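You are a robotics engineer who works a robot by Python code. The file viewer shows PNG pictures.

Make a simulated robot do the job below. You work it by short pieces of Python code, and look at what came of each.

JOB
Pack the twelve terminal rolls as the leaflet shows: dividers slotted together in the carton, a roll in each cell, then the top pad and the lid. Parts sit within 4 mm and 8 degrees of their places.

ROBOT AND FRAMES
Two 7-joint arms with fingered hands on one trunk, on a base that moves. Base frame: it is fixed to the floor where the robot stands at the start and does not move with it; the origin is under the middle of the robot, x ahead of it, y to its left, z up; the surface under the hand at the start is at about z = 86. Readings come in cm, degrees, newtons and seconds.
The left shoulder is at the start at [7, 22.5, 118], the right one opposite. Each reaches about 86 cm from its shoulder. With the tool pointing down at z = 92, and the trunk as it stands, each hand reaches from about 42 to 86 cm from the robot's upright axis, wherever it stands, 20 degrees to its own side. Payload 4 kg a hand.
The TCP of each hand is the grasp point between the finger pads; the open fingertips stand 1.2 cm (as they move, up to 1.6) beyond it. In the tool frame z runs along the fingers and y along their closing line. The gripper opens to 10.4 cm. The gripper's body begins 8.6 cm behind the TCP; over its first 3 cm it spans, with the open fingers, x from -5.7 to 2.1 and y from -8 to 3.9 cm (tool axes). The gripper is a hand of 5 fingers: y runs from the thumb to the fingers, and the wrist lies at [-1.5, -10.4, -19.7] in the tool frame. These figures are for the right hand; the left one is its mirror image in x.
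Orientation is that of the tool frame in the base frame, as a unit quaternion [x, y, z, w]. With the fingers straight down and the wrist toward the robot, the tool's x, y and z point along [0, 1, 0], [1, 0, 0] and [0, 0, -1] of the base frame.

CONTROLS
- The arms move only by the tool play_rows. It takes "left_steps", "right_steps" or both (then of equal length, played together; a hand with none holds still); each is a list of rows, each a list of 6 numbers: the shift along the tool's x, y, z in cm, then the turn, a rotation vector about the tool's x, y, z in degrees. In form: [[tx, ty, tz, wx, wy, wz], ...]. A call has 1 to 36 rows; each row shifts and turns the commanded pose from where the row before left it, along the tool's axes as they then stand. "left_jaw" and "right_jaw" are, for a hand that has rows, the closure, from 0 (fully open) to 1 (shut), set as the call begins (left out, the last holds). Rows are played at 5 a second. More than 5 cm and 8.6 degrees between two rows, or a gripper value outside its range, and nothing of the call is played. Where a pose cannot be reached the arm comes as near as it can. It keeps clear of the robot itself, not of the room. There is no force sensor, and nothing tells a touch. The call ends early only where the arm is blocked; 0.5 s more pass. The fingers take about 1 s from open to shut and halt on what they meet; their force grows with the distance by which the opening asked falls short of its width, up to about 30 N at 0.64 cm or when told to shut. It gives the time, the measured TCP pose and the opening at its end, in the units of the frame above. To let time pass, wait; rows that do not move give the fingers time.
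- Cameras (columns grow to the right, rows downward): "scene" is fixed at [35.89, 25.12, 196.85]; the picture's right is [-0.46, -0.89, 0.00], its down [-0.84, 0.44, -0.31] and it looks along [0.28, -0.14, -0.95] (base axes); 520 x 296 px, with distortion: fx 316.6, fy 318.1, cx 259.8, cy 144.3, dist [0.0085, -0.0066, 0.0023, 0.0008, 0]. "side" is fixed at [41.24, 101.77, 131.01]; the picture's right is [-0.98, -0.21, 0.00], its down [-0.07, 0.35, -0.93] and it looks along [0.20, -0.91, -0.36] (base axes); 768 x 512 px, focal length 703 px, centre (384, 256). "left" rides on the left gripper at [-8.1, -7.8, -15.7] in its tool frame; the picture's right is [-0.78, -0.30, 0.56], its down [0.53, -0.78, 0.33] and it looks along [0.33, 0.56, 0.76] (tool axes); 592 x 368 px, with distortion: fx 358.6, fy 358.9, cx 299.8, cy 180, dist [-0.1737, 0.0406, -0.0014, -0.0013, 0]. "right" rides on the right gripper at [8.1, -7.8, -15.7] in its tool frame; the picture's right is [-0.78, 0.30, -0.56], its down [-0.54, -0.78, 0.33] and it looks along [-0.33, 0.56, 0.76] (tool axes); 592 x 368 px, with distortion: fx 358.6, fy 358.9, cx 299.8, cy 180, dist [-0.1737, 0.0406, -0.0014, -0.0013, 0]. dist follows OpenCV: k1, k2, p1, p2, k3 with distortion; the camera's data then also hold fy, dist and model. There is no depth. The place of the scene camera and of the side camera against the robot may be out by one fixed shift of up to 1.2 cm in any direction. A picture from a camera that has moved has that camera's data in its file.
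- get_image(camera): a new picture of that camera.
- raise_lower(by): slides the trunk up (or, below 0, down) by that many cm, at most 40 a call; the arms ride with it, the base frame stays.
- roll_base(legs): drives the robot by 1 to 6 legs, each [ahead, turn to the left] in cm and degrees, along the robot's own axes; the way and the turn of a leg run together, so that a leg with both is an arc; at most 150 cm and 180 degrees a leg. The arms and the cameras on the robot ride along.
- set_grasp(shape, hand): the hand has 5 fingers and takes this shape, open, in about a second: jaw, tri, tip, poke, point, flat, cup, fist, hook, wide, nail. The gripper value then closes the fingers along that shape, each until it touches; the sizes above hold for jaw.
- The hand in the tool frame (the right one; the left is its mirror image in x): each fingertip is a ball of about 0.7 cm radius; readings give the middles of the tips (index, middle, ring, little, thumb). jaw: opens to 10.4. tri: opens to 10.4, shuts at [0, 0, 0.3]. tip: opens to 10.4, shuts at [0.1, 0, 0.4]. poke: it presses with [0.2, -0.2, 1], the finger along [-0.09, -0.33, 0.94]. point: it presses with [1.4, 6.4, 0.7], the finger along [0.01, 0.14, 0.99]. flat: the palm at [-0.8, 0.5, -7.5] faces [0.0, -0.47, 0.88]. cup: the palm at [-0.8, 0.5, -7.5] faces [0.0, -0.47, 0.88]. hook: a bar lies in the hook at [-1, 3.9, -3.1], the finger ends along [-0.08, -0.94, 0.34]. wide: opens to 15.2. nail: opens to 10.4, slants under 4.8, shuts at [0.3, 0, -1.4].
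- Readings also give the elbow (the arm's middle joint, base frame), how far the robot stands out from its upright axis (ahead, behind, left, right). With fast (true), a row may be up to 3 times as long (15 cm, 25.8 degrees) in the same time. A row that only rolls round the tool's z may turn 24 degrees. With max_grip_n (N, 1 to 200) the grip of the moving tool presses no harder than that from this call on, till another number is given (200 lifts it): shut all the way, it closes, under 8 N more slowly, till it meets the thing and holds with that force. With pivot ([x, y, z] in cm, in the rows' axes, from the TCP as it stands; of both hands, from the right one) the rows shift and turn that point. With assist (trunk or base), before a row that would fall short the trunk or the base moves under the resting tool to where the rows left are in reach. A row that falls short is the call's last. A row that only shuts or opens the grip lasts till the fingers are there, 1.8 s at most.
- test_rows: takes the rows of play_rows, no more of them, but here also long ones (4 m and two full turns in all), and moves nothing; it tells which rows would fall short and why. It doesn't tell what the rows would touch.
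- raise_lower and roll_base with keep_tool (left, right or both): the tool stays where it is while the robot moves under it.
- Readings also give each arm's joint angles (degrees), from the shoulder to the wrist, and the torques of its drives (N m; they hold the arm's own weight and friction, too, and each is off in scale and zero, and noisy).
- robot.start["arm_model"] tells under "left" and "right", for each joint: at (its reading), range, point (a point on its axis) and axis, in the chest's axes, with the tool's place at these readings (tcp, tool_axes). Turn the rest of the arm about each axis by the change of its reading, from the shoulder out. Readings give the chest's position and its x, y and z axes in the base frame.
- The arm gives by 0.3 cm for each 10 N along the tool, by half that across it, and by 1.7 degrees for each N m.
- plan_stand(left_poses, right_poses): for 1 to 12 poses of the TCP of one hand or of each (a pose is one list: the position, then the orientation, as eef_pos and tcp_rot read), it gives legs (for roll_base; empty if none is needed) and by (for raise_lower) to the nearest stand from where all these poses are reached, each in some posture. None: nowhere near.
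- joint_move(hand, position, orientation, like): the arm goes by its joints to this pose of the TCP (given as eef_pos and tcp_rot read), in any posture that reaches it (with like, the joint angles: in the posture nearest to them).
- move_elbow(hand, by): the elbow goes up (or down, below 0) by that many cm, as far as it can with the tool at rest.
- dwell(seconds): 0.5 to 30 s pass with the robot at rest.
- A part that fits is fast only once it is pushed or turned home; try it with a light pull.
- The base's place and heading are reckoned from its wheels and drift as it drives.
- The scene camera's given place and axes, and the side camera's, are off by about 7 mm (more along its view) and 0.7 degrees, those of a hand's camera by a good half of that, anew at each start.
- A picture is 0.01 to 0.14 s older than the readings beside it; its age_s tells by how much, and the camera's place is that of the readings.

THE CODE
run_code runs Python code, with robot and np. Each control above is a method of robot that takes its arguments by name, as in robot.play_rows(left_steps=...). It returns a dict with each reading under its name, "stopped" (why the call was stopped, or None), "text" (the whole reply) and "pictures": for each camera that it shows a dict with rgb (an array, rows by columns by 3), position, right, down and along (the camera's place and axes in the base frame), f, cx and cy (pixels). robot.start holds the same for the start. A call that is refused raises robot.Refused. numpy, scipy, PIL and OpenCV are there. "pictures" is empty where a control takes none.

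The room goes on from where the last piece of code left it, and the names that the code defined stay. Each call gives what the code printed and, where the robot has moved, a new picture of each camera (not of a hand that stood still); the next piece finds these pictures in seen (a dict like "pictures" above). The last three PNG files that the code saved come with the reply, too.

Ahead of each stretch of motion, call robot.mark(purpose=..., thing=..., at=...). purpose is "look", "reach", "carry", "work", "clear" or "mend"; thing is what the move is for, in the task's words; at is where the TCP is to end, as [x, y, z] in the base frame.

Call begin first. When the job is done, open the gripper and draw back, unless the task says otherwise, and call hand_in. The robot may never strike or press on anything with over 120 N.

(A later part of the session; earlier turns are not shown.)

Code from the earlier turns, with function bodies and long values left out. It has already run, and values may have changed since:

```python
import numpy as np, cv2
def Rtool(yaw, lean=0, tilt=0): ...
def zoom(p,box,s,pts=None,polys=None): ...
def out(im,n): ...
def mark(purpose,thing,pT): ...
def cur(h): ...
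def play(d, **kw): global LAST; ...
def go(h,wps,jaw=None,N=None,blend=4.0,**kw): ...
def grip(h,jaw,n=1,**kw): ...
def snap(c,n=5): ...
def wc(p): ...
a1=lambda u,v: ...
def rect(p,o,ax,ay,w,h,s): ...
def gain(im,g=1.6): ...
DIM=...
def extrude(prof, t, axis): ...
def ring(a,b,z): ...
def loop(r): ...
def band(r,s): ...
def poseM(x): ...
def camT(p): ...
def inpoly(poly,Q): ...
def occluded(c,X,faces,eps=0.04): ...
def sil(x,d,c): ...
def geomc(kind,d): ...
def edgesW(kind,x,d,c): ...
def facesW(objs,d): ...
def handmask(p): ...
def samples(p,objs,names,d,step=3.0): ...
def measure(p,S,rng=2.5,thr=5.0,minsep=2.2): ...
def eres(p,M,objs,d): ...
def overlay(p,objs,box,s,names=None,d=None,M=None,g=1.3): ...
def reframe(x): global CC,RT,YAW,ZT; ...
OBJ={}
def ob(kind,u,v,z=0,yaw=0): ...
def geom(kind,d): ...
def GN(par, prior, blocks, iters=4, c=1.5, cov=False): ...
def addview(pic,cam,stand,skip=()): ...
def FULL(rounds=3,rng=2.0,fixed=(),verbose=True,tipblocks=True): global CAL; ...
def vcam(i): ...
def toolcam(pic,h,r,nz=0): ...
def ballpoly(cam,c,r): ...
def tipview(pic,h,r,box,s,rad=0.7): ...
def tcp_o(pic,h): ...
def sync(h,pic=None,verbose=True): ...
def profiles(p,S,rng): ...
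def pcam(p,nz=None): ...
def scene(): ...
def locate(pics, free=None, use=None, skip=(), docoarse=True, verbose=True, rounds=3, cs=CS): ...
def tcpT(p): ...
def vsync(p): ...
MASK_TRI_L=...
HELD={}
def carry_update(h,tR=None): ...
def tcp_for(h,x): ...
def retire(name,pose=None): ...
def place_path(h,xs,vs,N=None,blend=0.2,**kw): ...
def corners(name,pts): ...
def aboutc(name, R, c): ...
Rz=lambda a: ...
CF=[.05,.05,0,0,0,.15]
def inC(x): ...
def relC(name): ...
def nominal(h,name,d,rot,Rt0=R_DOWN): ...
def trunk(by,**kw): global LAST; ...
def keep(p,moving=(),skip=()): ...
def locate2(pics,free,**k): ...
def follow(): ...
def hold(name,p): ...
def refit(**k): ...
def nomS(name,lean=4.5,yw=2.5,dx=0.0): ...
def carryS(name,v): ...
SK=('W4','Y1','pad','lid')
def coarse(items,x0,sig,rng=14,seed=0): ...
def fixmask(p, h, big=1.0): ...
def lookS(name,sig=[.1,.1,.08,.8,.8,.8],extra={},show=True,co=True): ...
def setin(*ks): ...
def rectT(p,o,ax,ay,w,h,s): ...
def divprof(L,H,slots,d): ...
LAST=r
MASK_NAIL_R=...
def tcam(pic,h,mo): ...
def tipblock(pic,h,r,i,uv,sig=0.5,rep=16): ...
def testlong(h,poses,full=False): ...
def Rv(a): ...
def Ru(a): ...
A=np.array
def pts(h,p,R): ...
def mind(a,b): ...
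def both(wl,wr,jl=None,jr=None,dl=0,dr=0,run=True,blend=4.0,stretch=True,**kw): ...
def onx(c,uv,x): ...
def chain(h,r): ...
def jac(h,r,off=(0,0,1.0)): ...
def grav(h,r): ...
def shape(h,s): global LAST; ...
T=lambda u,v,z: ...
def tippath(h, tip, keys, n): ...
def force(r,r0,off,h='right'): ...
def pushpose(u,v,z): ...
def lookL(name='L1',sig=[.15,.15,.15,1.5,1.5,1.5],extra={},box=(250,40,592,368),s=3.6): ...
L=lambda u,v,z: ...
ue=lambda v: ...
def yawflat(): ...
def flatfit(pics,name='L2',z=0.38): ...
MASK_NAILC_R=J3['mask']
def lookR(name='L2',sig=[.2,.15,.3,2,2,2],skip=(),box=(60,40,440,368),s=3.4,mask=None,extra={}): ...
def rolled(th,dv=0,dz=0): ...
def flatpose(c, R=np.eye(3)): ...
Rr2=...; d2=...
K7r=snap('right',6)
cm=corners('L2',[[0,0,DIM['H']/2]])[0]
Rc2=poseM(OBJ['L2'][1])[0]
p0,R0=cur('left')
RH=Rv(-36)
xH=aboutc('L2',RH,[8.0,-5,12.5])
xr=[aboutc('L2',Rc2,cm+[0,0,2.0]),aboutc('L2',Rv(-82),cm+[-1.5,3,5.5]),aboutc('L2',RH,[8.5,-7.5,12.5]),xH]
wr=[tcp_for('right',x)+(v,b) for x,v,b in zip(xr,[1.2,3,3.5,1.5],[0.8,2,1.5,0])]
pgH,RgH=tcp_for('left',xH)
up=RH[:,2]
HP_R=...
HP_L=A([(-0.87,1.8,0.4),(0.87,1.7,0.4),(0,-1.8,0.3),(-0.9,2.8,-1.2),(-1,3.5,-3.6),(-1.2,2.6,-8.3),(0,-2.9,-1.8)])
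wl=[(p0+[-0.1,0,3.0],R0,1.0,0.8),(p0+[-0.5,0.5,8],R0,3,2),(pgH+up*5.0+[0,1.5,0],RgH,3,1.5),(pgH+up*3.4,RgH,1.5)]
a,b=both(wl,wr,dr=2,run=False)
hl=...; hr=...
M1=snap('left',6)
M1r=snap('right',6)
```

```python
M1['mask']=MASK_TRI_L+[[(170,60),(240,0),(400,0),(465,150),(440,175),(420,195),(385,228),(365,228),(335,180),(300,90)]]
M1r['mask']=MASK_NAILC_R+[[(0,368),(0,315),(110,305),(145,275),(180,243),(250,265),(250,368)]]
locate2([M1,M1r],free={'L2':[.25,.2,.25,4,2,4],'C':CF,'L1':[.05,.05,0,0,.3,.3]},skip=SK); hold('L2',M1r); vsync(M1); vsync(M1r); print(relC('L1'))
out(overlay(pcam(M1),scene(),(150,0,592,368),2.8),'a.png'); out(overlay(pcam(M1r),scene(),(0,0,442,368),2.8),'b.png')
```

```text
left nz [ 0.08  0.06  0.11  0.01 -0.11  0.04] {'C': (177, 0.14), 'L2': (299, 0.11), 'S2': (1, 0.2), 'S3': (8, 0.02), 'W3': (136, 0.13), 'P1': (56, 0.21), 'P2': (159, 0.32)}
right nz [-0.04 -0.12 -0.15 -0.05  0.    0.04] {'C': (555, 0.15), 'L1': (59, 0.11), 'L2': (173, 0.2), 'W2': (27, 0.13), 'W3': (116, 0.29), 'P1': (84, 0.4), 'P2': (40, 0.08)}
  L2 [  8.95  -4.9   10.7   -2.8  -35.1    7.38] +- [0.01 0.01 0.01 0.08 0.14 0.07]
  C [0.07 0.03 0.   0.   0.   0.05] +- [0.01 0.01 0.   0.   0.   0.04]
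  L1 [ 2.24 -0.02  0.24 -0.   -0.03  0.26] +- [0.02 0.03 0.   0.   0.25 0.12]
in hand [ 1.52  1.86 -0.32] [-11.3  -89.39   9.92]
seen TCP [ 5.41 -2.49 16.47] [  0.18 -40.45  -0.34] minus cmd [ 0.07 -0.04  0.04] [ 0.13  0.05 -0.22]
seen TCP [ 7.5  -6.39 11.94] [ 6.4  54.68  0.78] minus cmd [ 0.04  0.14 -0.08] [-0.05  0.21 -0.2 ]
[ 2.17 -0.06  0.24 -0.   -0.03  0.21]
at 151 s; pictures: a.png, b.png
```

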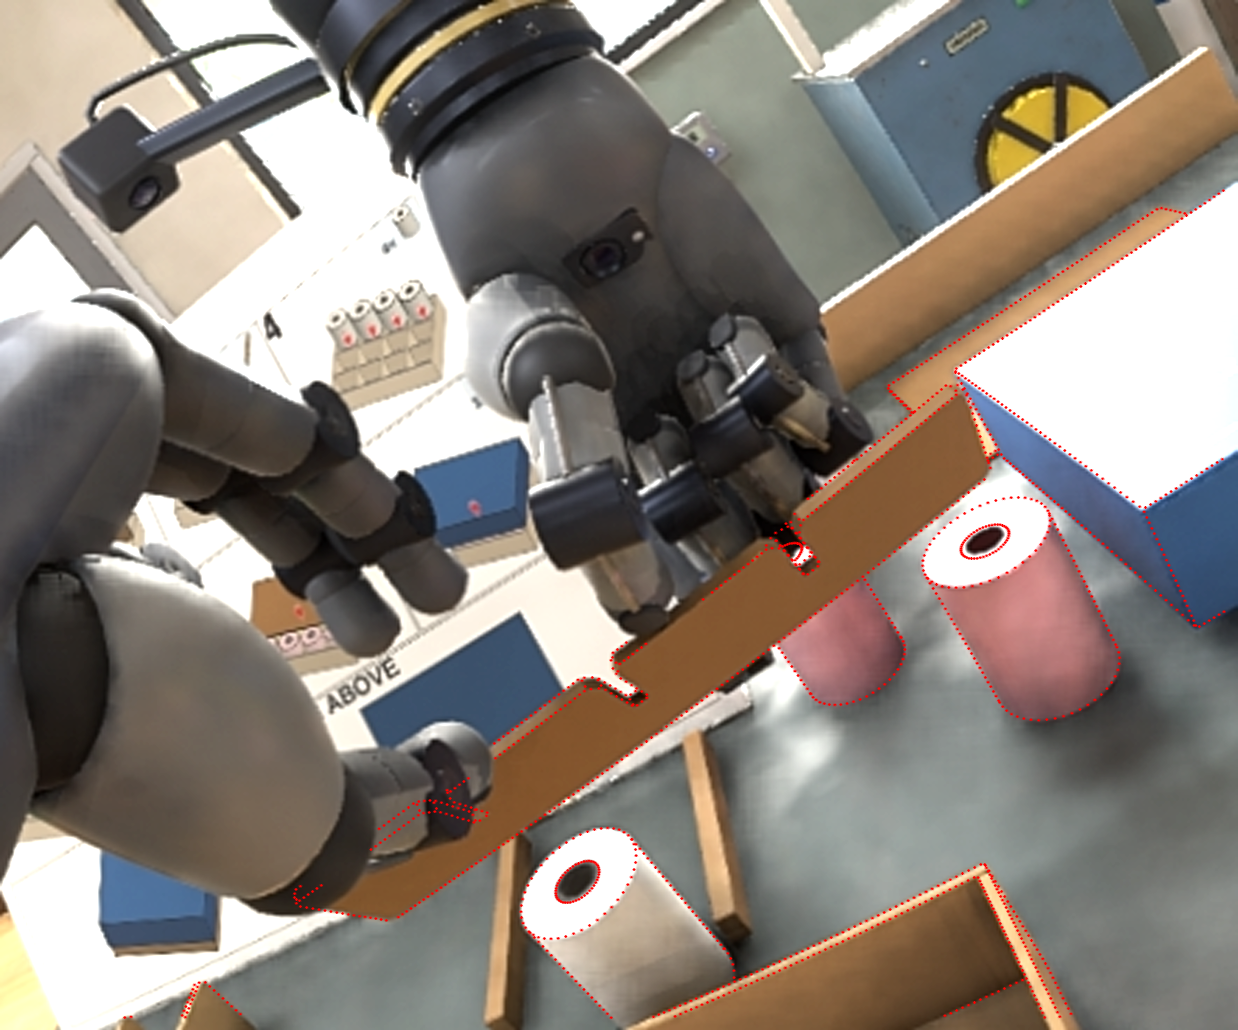

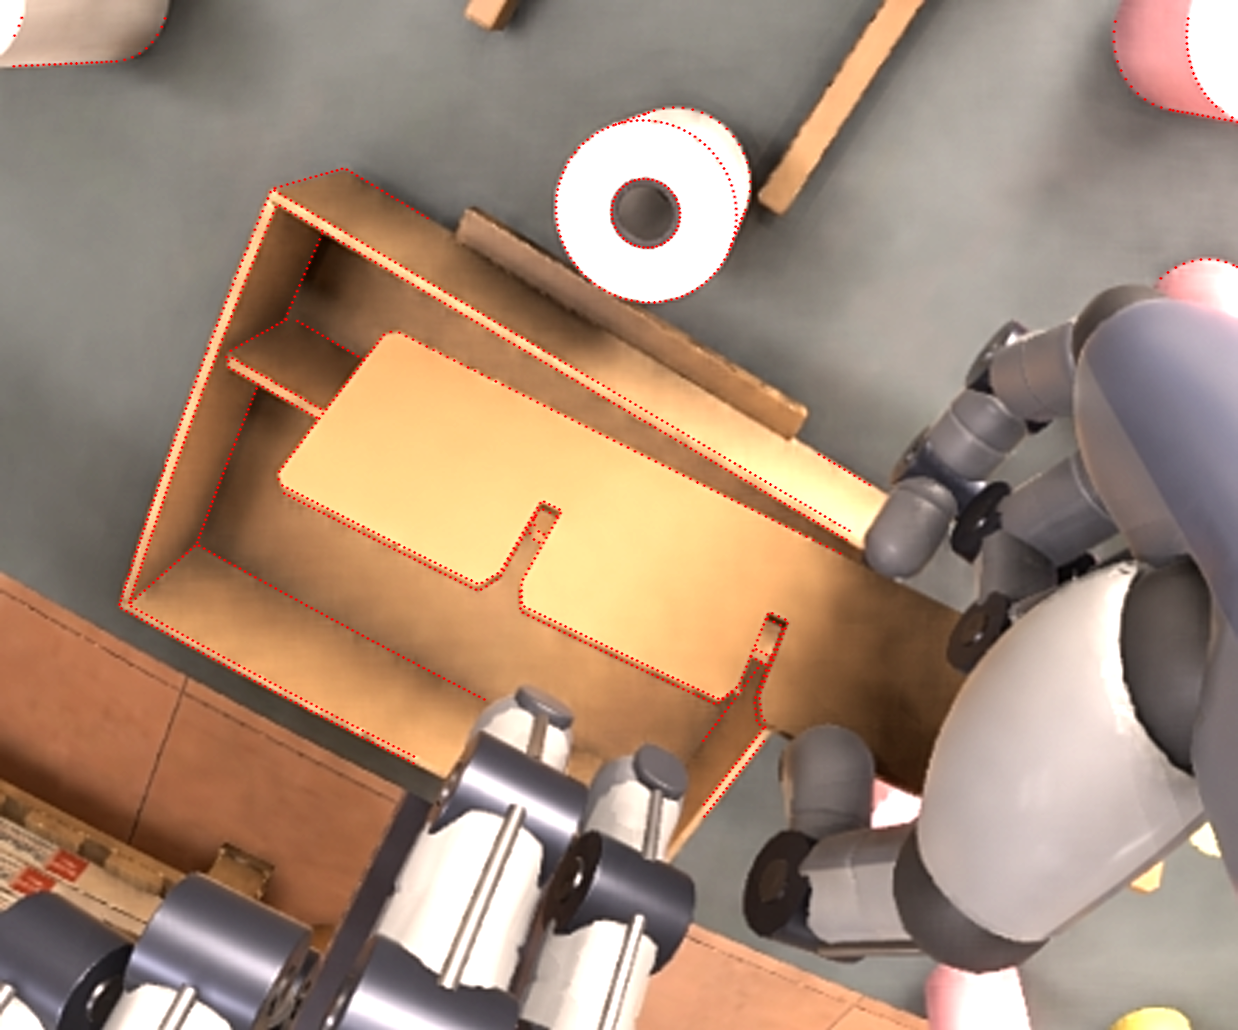

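```python
nominal('left','L2',[-2.5,-0.45,3.15],[0,4.5,-1.0])
pgH,RgH=tcp_for('left',OBJ['L2'][1]); up=poseM(OBJ['L2'][1])[0][:,2]
q,Q=cur('right'); hr=q+HP_R@Q.T
for k in (2.5,1.2,0): hl=pgH+up*k+HP_L@RgH.T; print(np.linalg.norm(hr[:,None]-hl[None],axis=2).min().round(2))
print(pgH,cur('left')[0]-pgH-up*3.4)
go('left',[(pgH+up*2.3,RgH,0.9,0.2),(pgH,RgH,0.8)])
M2=snap('left',6); M2['mask']=M1['mask'][:1]+[[(150,60),(220,0),(440,0),(500,120),(460,150),(420,180),(385,200),(345,200),(300,90)]]
locate2([M2],free={'L2':[.1,.1,.1,1,1,1]},skip=SK); hold('L2',M2); vsync(M2); print(LAST['left_fingertips'])
out(overlay(pcam(M2),scene(),(150,0,592,368),2.8),'a.png')
```

```text
3.66
3.5
3.77
[ 6.98 -2.38 13.18] [ 0.39 -0.14  0.52]
left t 152.7 at [ 6.85 -2.4  13.12] rot [ -6.59 -39.1   11.42] err [-0.14 -0.03 -0.06] [0.29 0.08 0.35] w 2.19 elbow [-9. 26. 31.] q [64.2, 32.7, -110.6, 123.8, -20.3, -103.5, 113.7]  
left nz [ 0.06 -0.11 -0.05  0.08 -0.1  -0.05] {'C': (221, 0.14), 'L2': (142, 0.09), 'S1': (6, 0.15), 'S2': (6, 0.08), 'S3': (14, 0.09), 'W2': (49, 0.17), 'W3': (136, 0.19), 'P1': (52, 0.12), 'P2': (164, 0.25), 'P3': (3, 0.05)}
  L2 [  9.    -4.91  10.75  -2.89 -35.25   7.36] +- [0.04 0.01 0.02 0.32 0.21 0.32]
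in hand [-2.59 -0.33  3.12] [-0.44  4.37 -1.05]
seen TCP [ 6.93 -2.33 13.13] [ -6.68 -39.13  11.39] minus cmd [-0.05  0.04 -0.05] [0.23 0.03 0.25]
[[-0.87, 1.7, 0.39], [0.86, 1.68, 0.44], [2.56, -0.72, -5.48], [3.65, -0.78, -6.18], [0.0, -1.81, 0.34]]
at 153 s; pictures: scene, left, side, a.png
```

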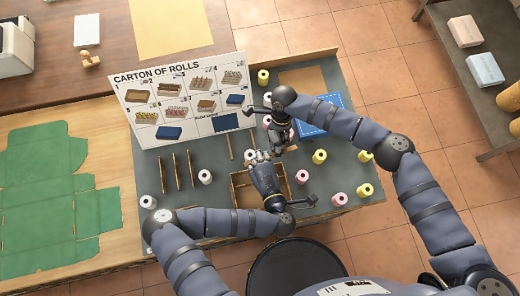

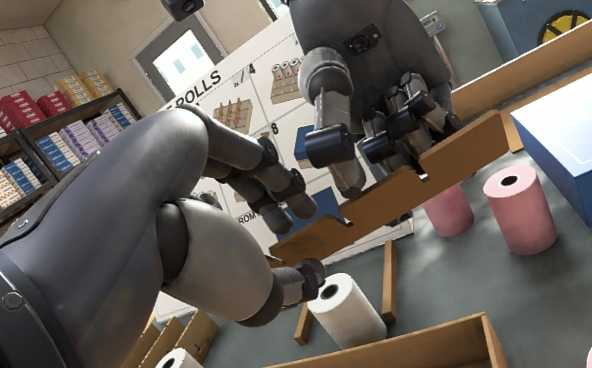

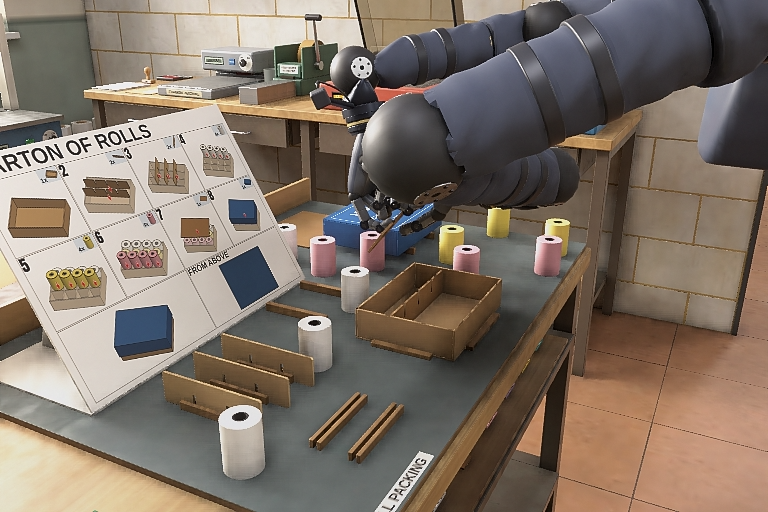

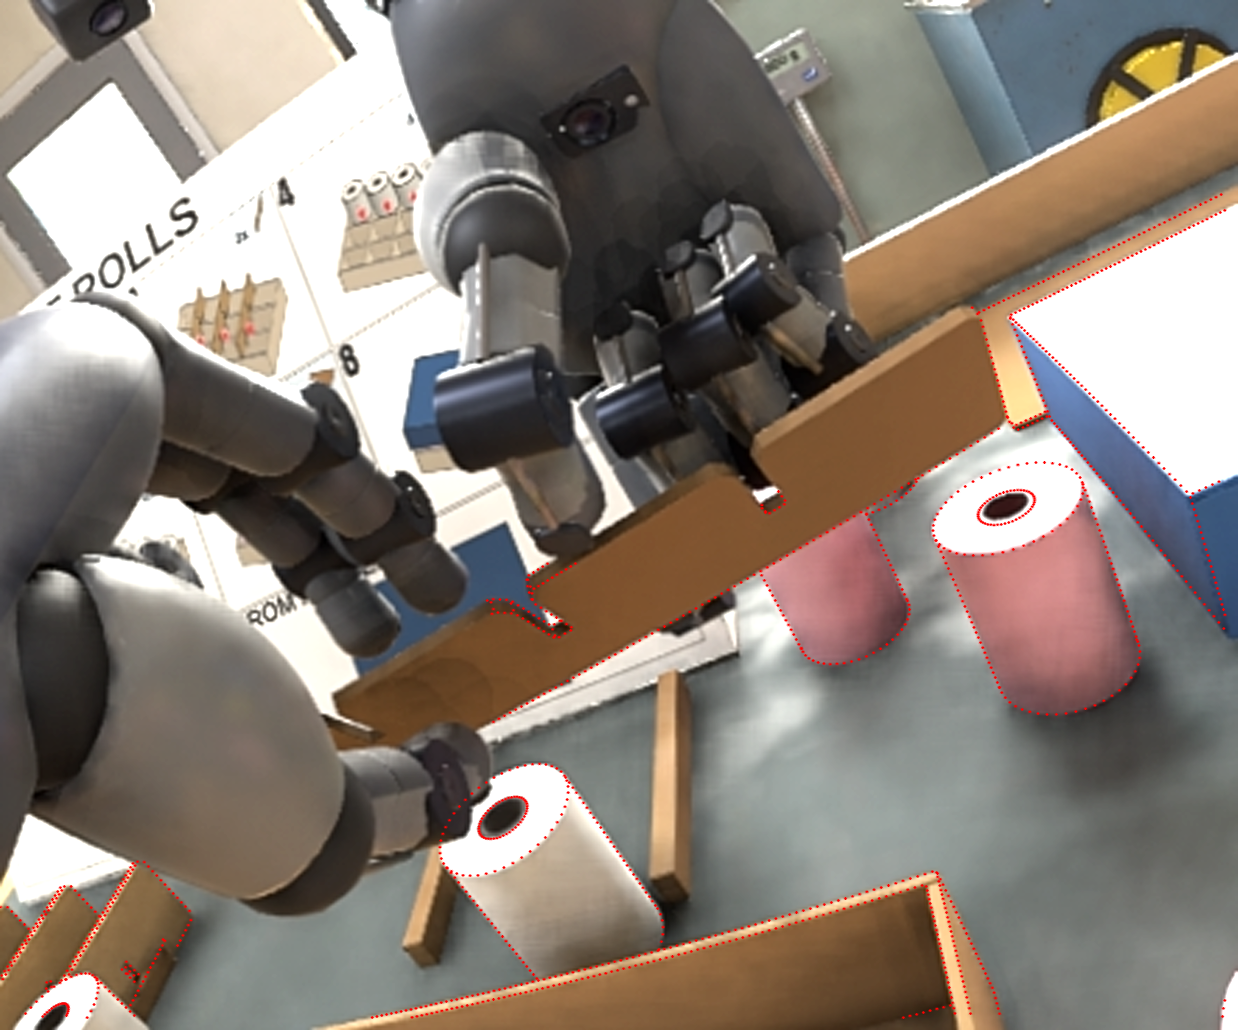

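```python
grip('left',1.0,max_grip_n=6)
M3=snap('left',6); M3['mask']=M2['mask']
locate2([M3],free={'L2':[.15,.15,.15,2,2,2]},skip=SK); hold('L2',M3); vsync(M3); print(LAST['left_fingertips'],LAST['right_gripper_width'])
out(overlay(pcam(M3),scene(),(150,0,592,368),2.8),'a.png')
```

```text
left t 154.2 at [ 6.86 -2.4  13.13] rot [ -6.59 -39.1   11.42] err [-0.08 -0.07  0.  ] [0.06 0.05 0.09] w 0.0 elbow [-9. 26. 31.] q [64.2, 32.7, -110.5, 123.8, -20.3, -103.6, 113.6]  
left nz [ 0.06 -0.11 -0.05  0.07 -0.1  -0.04] {'C': (222, 0.15), 'L2': (145, 0.12), 'S1': (7, 0.14), 'S2': (6, 0.08), 'S3': (15, 0.08), 'W2': (48, 0.17), 'W3': (143, 0.19), 'P1': (52, 0.14), 'P2': (164, 0.27), 'P3': (2, 0.17)}
  L2 [  8.97  -4.9   10.75  -2.84 -34.97   7.34] +- [0.04 0.01 0.02 0.35 0.22 0.34]
in hand [-2.58 -0.36  3.1 ] [-0.4   4.66 -1.08]
seen TCP [ 6.95 -2.32 13.14] [ -6.66 -39.15  11.38] minus cmd [0.01 0.01 0.01] [ 0.02 -0.01  0.01]
[[-0.92, 0.54, 0.4], [0.78, 0.68, 0.41], [2.49, -0.67, -5.8], [3.58, -0.81, -6.36], [0.06, -0.75, 0.27]] 3.12
at 154 s; pictures: scene, left, side, a.png
```

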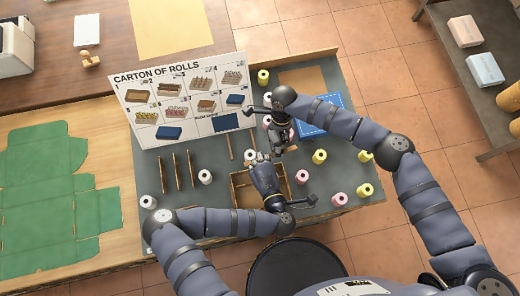

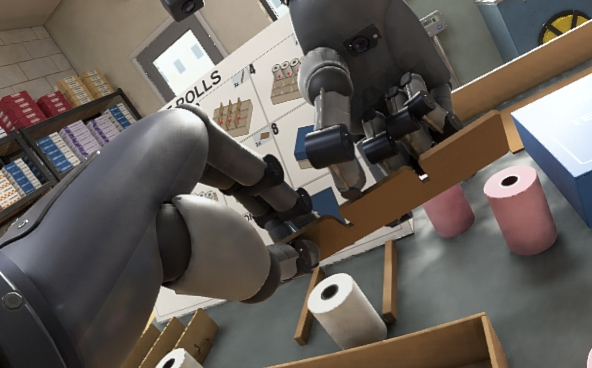

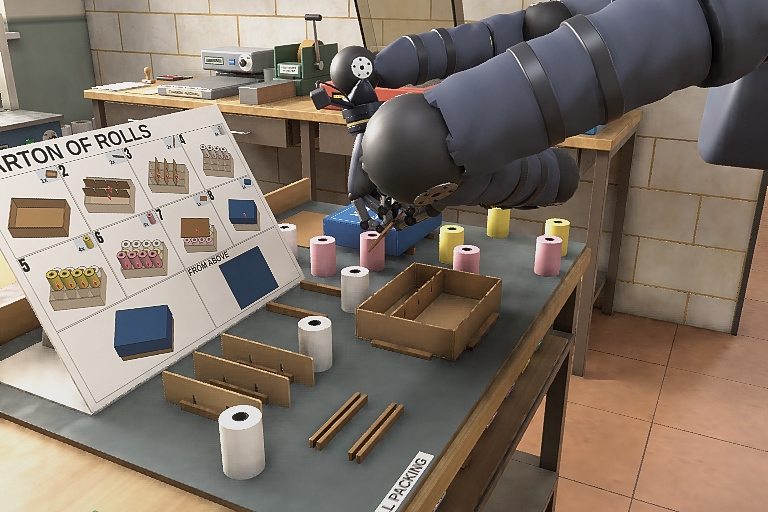

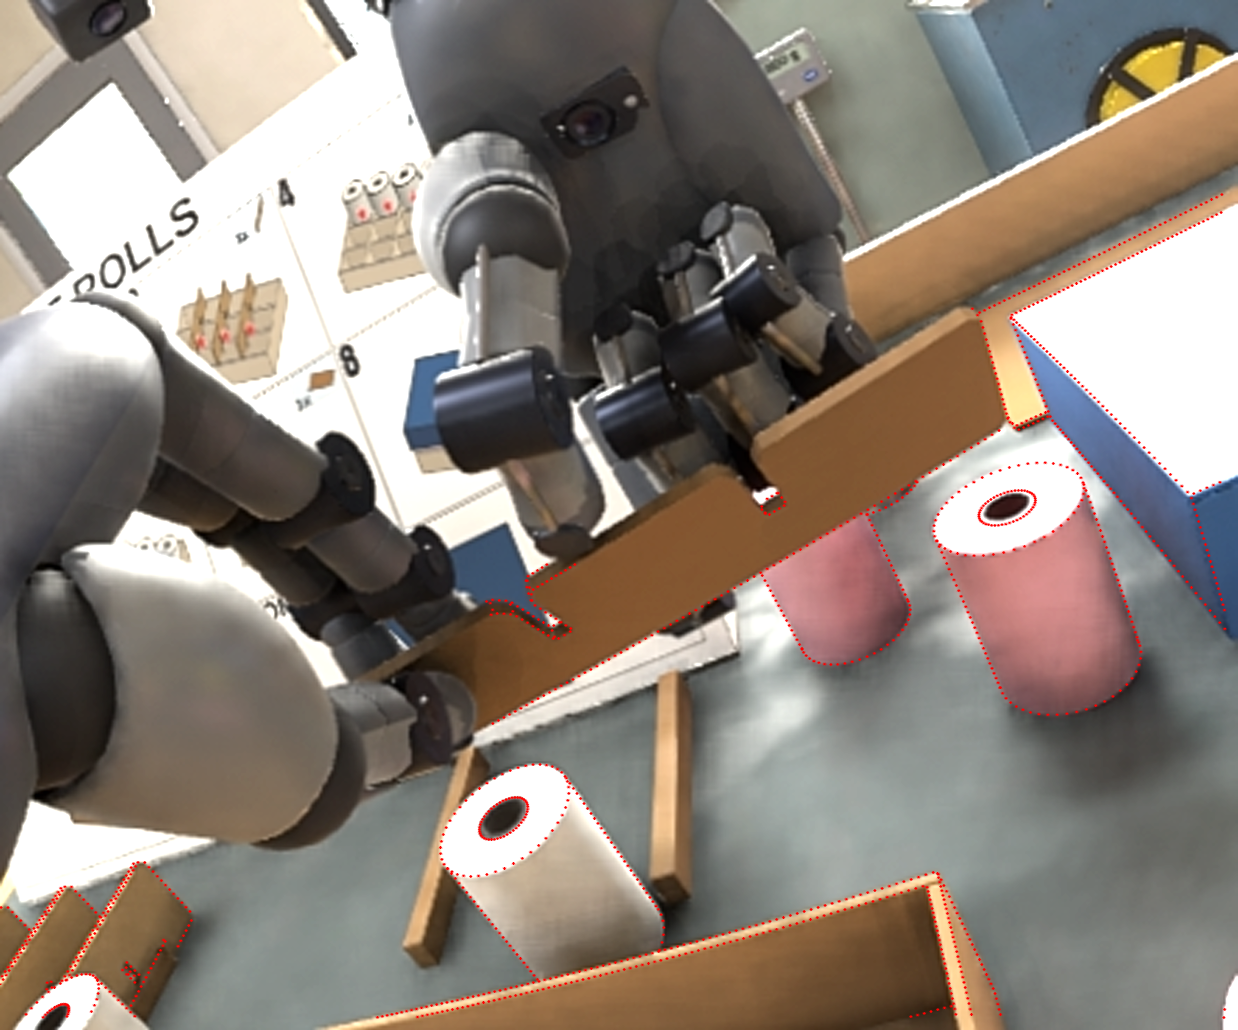

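```python
grip('right',0.55); HELD.pop('right')
q,Q=cur('right'); back=-poseM(OBJ['L2'][1])[0]@A([-1,0,0])
wr=[(q+back*3.5,Q,1.2,1.2),(q+back*4+[0,-9,1],Rz(15)@Rv(35)@Rtool(0),4,3),(A([2,-21,13.]),Rtool(50),4.5,3),(A([-1.5,-20,12.]),Rtool(58),3)]
xs=[aboutc('L2',Rz(2)@Rv(-20),[4,-2.5,11.5]),inC([-2.0,0,7.0,0,0,-13]),inC([-2.36,0,5.3,0,0,-13])]
wl=[tcp_for('left',x)+(v,b) for x,v,b in zip(xs,[3,3,1.2],[2,1.2,0])]
a,b=both(wl,wr,dl=4,run=False,stretch=False)
nm,d,Rr=HELD['left']
for (p,R),(q_,Q_) in zip(a,b):
    hr=q_+HP_R@Q_.T; hl=p+HP_L@R.T; Ro=R@Rr; to=p+R@d; loc=(hr-to)@Ro
    print(p.round(1),q_.round(1),'hands',np.linalg.norm(hr[:,None]-hl[None],axis=2).min().round(1),'right to plate',np.linalg.norm(np.maximum(abs(loc-[0,0,1.88])-[0.15,8.92,1.88],0),axis=1).min().round(1),'low',hr[:,2].min().round(1),to.round(1))
```

```text
right t 155.5 at [ 7.67 -6.57 11.89] rot [ 6.52 54.54  1.01] err [ 0.17 -0.17 -0.05] [ 0.07 -0.14  0.13] w 4.77 elbow [ -5. -32.  37.] q [78.5, -2.1, -91.9, 47.1, -81.3, 89.3, -129.6]  
17 rows ok 10 17 [4.2, 4.4, 5.1, 5.9, 7.9, 11.0, 13.9, 16.0, 17.1, 17.1, 16.1, 16.0, 17.2, 18.4, 18.4, 17.8, 17.7]
[ 6.9 -2.3 13.1] [ 8.2 -6.3 12.4] hands 3.5 right to plate 1.4 low 10.3 [ 9.  -4.9 10.7]
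[ 6.9 -2.3 13.1] [ 9.2 -6.1 13.1] hands 3.3 right to plate 2.6 low 11.0 [ 9.  -4.9 10.7]
[ 6.9 -2.3 13.1] [10.1 -6.3 13.8] hands 3.8 right to plate 3.7 low 11.7 [ 9.  -4.9 10.7]
[ 6.9 -2.3 13.1] [10.4 -7.  14.1] hands 4.6 right to plate 4.1 low 12.1 [ 9.  -4.9 10.7]
[ 6.6 -2.1 13.1] [10.5 -8.8 14.3] hands 6.6 right to plate 4.2 low 12.7 [ 8.6 -4.7 10.6]
[ 5.8 -1.5 13. ] [ 10.6 -11.2  14.7] hands 9.6 right to plate 4.8 low 13.4 [ 7.5 -4.1 10.4]
[ 4.5 -0.6 12.8] [ 10.5 -13.5  14.9] hands 12.7 right to plate 6.2 low 14.1 [ 5.8 -3.2 10. ]
[ 3.   0.3 12.3] [  9.8 -15.1  14.9] hands 15.1 right to plate 8.3 low 14.5 [ 3.9 -2.3  9.3]
[ 1.6  1.  11.7] [  8.7 -16.2  14.7] hands 16.6 right to plate 10.4 low 14.7 [ 2.  -1.5  8.6]
[ 0.3  1.7 11. ] [  7.4 -17.2  14.4] hands 17.4 right to plate 12.1 low 14.7 [ 0.2 -0.8  7.8]
[-0.6  2.2 10.5] [  6.1 -18.1  14. ] hands 17.7 right to plate 13.4 low 14.6 [-1.1 -0.3  7.3]
[-1.1  2.4 10.1] [  4.8 -19.   13.7] hands 17.7 right to plate 13.8 low 14.5 [-1.7 -0.1  6.9]
[-1.5  2.5  9.1] [  3.5 -19.9  13.4] hands 18.1 right to plate 13.9 low 14.4 [-2.1  0.   6. ]
[-1.7  2.5  8.4] [  2.4 -20.4  13.1] hands 17.9 right to plate 13.7 low 14.3 [-2.3  0.   5.3]
[-1.7  2.5  8.4] [  0.4 -20.5  12.5] hands 17.3 right to plate 12.2 low 13.8 [-2.3  0.   5.3]
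[-1.7  2.5  8.4] [ -1.  -20.1  12.1] hands 16.5 right to plate 10.8 low 13.4 [-2.3  0.   5.3]
[-1.7  2.5  8.4] [ -1.5 -20.   12. ] hands 16.3 right to plate 10.3 low 13.3 [-2.3  0.   5.3]
at 156 s; pictures: scene, right, side
```

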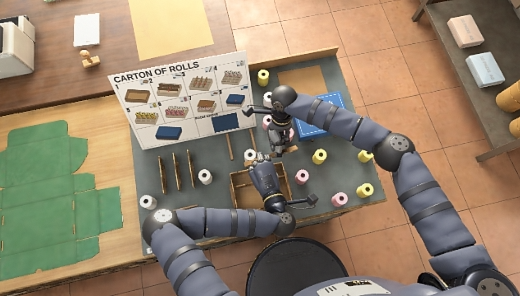

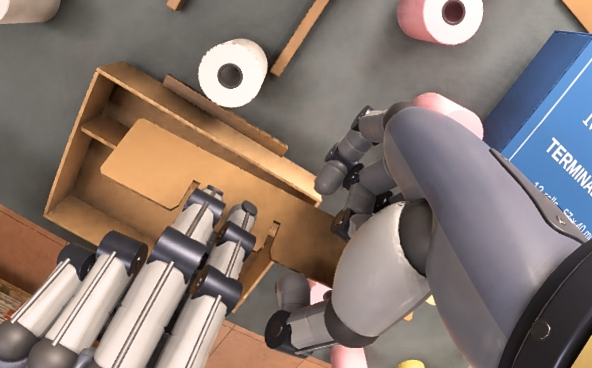

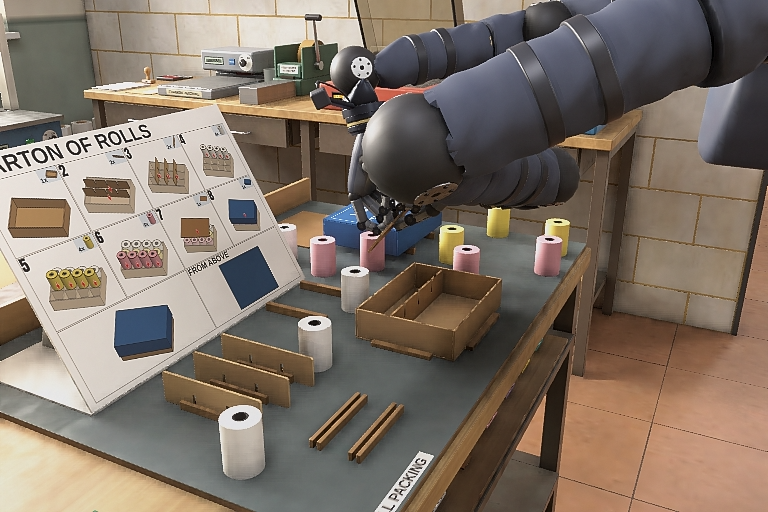

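```python
mark('mend','long divider',tcp_for('left',inC([-2.36,0,0.25,0,0,0]))[0])
both(wl,wr,dl=4,stretch=False); carry_update('left')
MASK_NAILO_R=MASK_NAIL_R
def handpolys(p,h,big=1.0):
    # polygons hiding hand h in picture p (any camera)
    q=dict(p); fixmask(q,h,big); return q['mask']
def look2(name,sig=[.15,.15,.15,2,2,2],extra={},rbox=(100,0,380,200),lbox=(250,40,592,368),held=True):
    p=snap('left',6); p['mask']=MASK_TRI_L; r=snap('right',6); r['mask']=MASK_R+handpolys(r,'left',1.15)
    locate2([p,r],free={name:sig,'C':CF,**extra},skip=SK)
    if held: hold(name,p)
    vsync(p); vsync(r); print(name,relC(name),{k:relC(k) for k in extra},LAST['left_fingertips'])
    out(overlay(pcam(p),scene(),lbox,3.5),'a.png'); out(overlay(pcam(r),scene(),rbox,4.5),'b.png'); return p,r
MASK_R=MASK_NAIL_R
N1=look2('L2',extra={'L1':[.05,.05,0,0,.3,.3]}); print(corners('L2',[[0,s*8.92,z] for s in(1,-1) for z in (0,3.75)])-OBJ['C'][1][:3])
```

```text
left t 159.6 at [-1.7   2.53  8.25] rot [  0.37  -5.08 -11.93] err [-0.05  0.02 -0.19] [-0.08 -0.4  -0.05] w 0.0 elbow [-14.  36.  36.] q [73.3, 53.4, -111.6, 136.0, 12.8, -71.6, 92.8]  
right t 159.6 at [ -1.59 -19.99  12.21] rot [-0.09  0.21 58.01] err [-0.09  0.01  0.21] [-0.23  0.03  0.01] w 4.77 elbow [-16. -59.  39.] q [79.0, 50.0, -100.5, 124.5, -121.2, 43.9, -156.0]  
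left nz [ 0.05  0.01  0.02 -0.01 -0.05  0.05] {'C': (610, 0.11), 'L1': (166, 0.07), 'L2': (263, 0.08), 'S2': (5, 0.84), 'S3': (7, 0.34), 'W2': (18, 0.09), 'W3': (119, 0.18), 'P1': (90, 0.17), 'P2': (40, 0.22), 'P3': (150, 0.17)}
right nz [-0.04 -0.    0.01 -0.1   0.03  0.12] {'C': (305, 0.14), 'L1': (152, 0.09), 'L2': (106, 0.09), 'W3': (129, 0.17), 'P3': (140, 0.18), 'Y2': (19, 0.1), 'P4': (85, 0.28)}
  L2 [ -2.42   0.08   5.1   -0.41  -0.39 -13.31] +- [0.01 0.01 0.03 0.21 0.12 0.11]
  C [0.08 0.02 0.   0.   0.   0.09] +- [0.01 0.01 0.   0.   0.   0.03]
  L1 [ 2.26 -0.01  0.24 -0.    0.34  0.36] +- [0.01 0.01 0.   0.   0.17 0.08]
in hand [-2.59 -0.41  3.12] [-0.71  4.65 -1.34]
seen TCP [-1.76  2.57  8.25] [  0.29  -5.08 -11.97] minus cmd [-0.11  0.06 -0.18] [-0.15 -0.39 -0.09]
seen TCP [ -1.61 -20.04  12.09] [ 0.05  0.18 58.01] minus cmd [-0.11 -0.04  0.09] [-0.12  0.14  0.01]
L2 [ -2.5    0.07   5.1   -0.41  -0.39 -13.41] {'L1': array([ 2.18, -0.03,  0.24,  0.  ,  0.34,  0.27])} [[-0.93, 0.54, 0.4], [0.88, 0.64, 0.39], [2.51, -0.41, -6.48], [3.65, -0.52, -7.02], [0.06, -0.75, 0.27]]
[[-0.45  8.74  5.05]
 [-0.47  8.77  8.8 ]
 [-4.55 -8.62  5.16]
 [-4.58 -8.59  8.91]]
at 160 s; pictures: scene, right, left, side, a.png, b.png
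```

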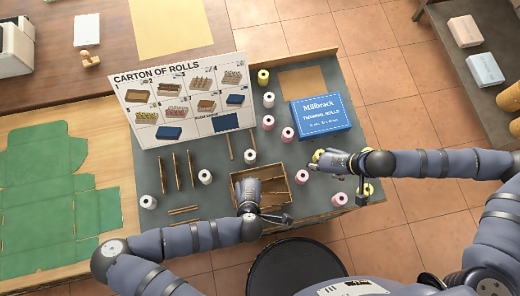

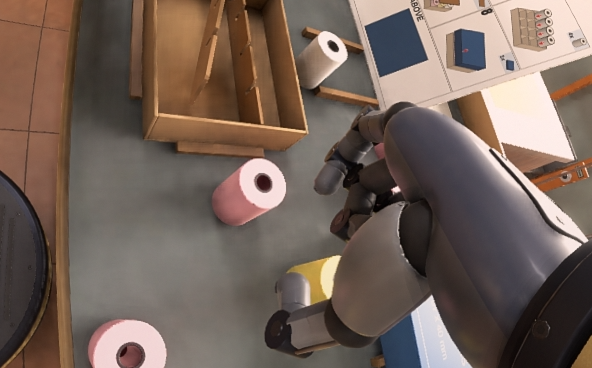

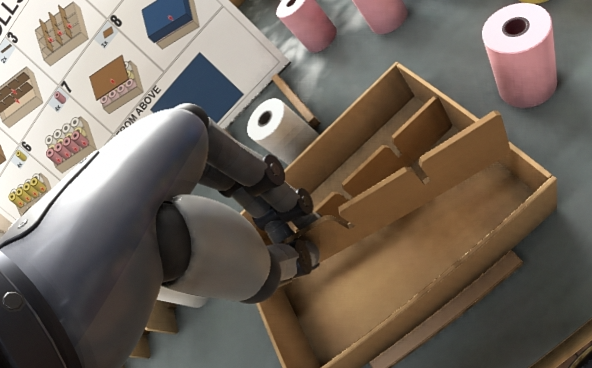

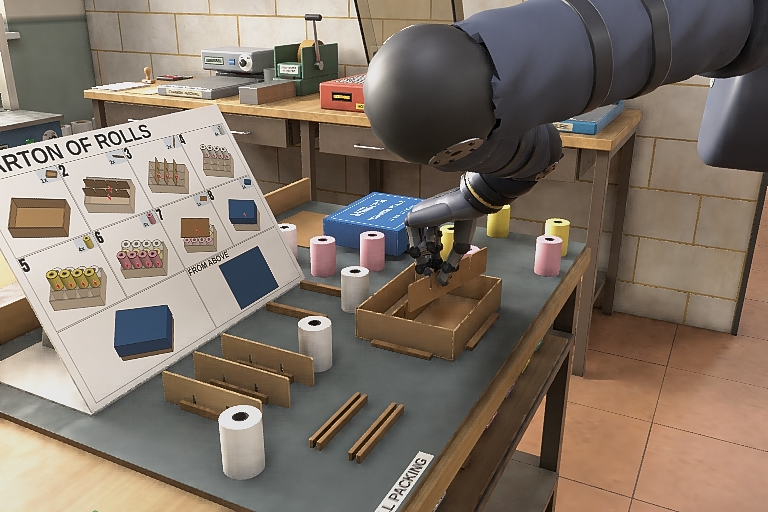

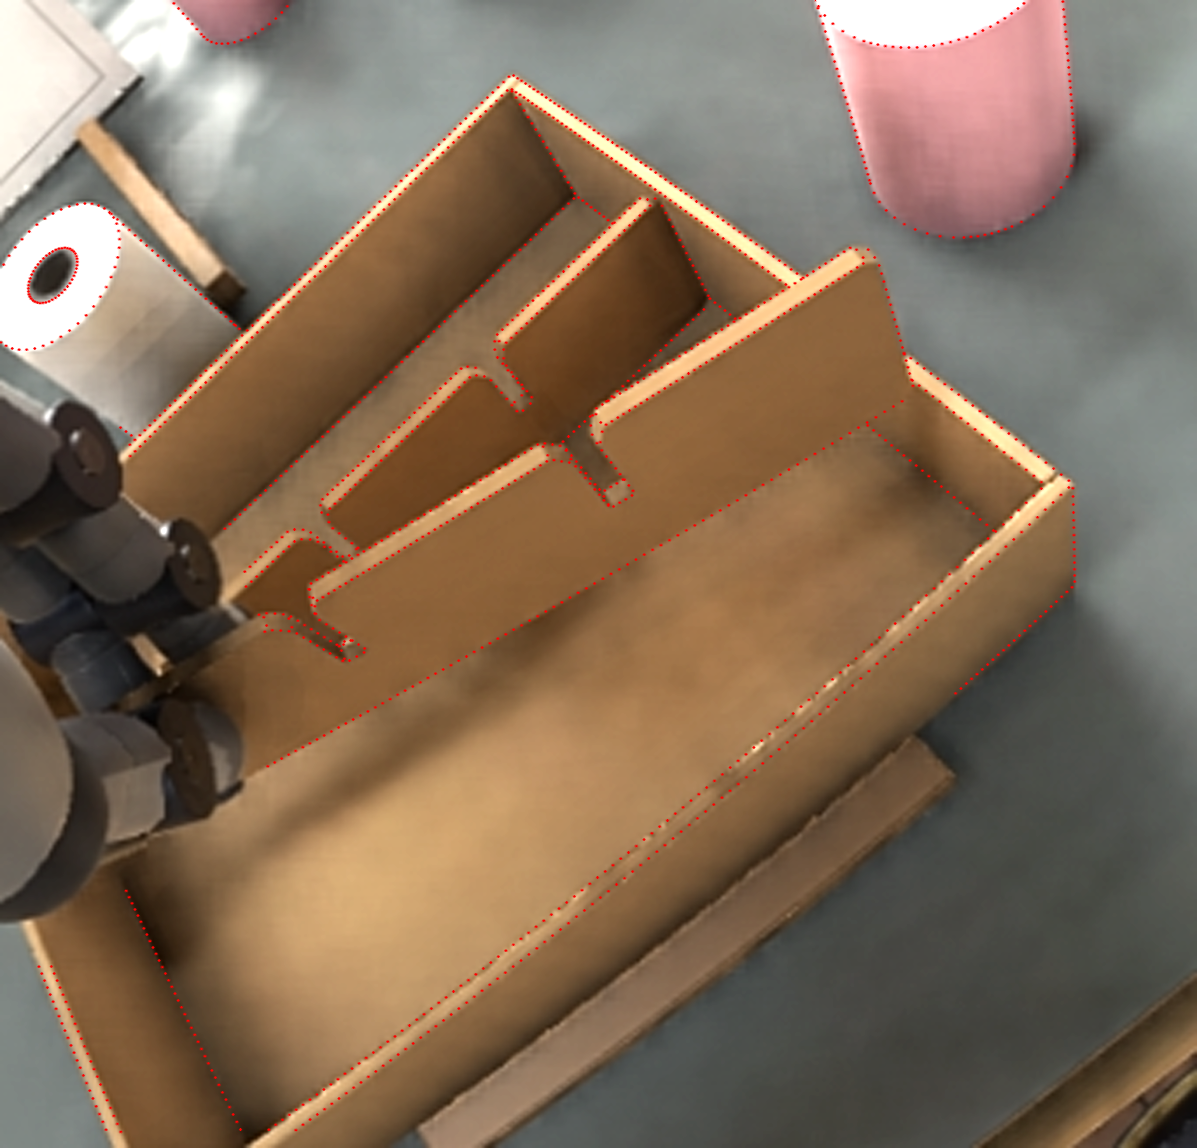

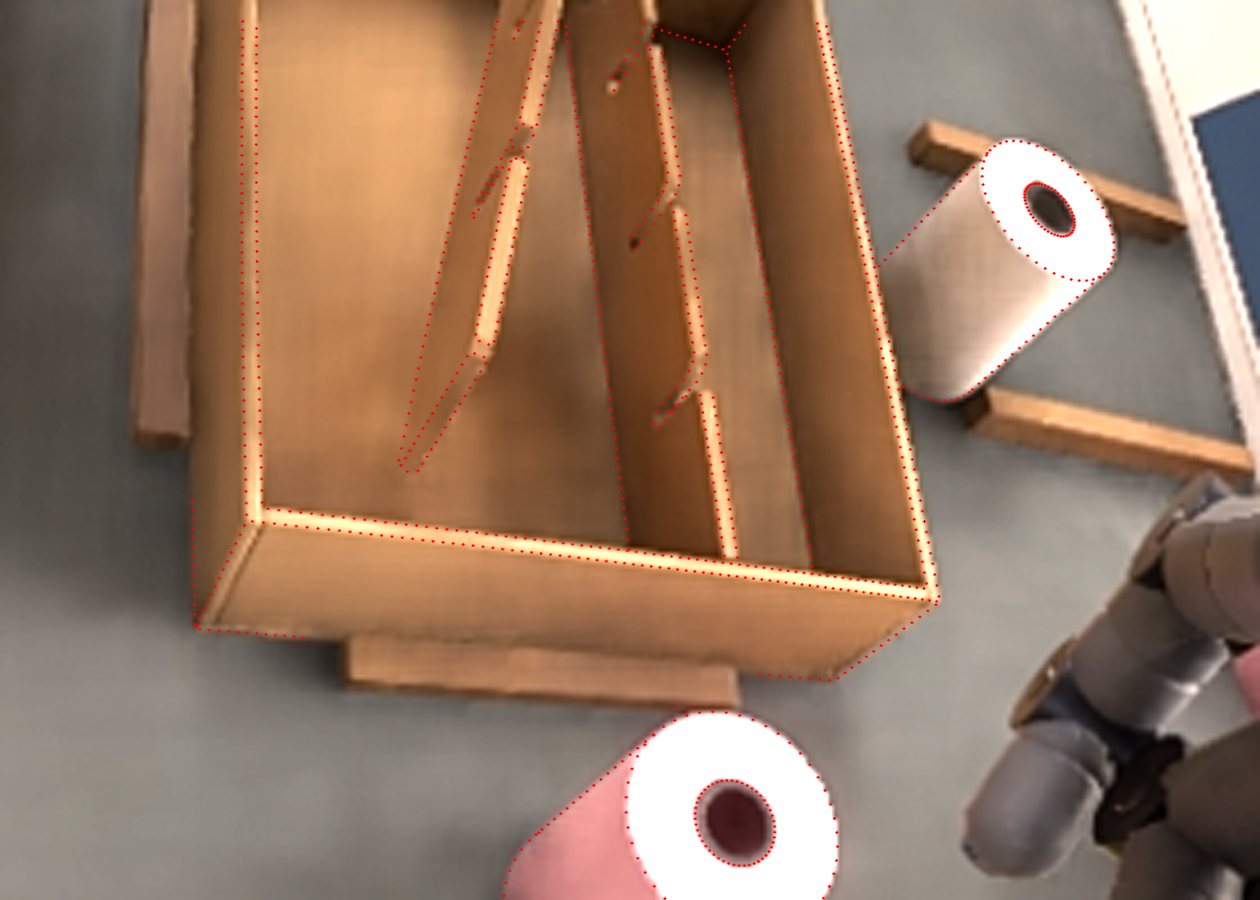

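```python
setin('L1')
place_path('left',[inC([-2.36,0,4.7,0,0,-13]),inC([-2.36,0,0.6,0,0,-12])],[0.5,1.2],blend=0.1)
N2=look2('L2',sig=[.1,.1,.1,1.5,1.5,2]); print(corners('L2',[[0,s*8.92,z] for s in(1,-1) for z in (0,3.75)])-OBJ['C'][1][:3])
```

```text
left t 160.9 at [-1.61  2.43  3.82] rot [  0.72  -4.66 -10.71] err [ 0.06 -0.06  0.05] [ 0.06 -0.01 -0.11] w 0.0 elbow [-13.  34.  34.] q [68.7, 50.0, -114.1, 130.1, 7.2, -70.5, 96.7]  
left nz [ 0.05 -0.09  0.02  0.05 -0.05 -0.02] {'C': (689, 0.09), 'L1': (240, 0.09), 'L2': (274, 0.07), 'W3': (127, 0.29), 'P1': (25, 0.25), 'P3': (58, 0.08)}
right nz [-0.03 -0.02 -0.01 -0.12  0.02  0.12] {'C': (298, 0.12), 'L1': (126, 0.11), 'L2': (90, 0.1), 'W3': (127, 0.18), 'P3': (140, 0.19), 'Y2': (20, 0.12), 'P4': (85, 0.31)}
  L2 [ -2.25  -0.06   0.56   0.09  -0.24 -11.36] +- [0.01 0.02 0.03 0.26 0.11 0.14]
  C [0.07 0.02 0.   0.   0.   0.11] +- [0.01 0.01 0.   0.   0.   0.03]
in hand [-2.6  -0.38  3.12] [-0.57  4.3  -0.68]
seen TCP [-1.65  2.43  3.74] [  0.65  -4.53 -10.7 ] minus cmd [ 0.01 -0.06 -0.03] [ 0.02  0.12 -0.11]
seen TCP [ -1.58 -20.06  12.12] [ 0.01  0.18 57.95] minus cmd [ 0.03 -0.01  0.03] [-0.03 -0.03 -0.05]
L2 [ -2.32  -0.08   0.56   0.09  -0.24 -11.47] {} [[-0.93, 0.54, 0.4], [0.88, 0.64, 0.39], [2.58, -0.51, -6.64], [3.65, -0.52, -7.02], [0.06, -0.75, 0.27]]
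[[-0.56  8.66  0.58]
 [-0.58  8.66  4.33]
 [-4.07 -8.83  0.55]
 [-4.09 -8.83  4.3 ]]
at 161 s; pictures: scene, left, side, a.png, b.png
```

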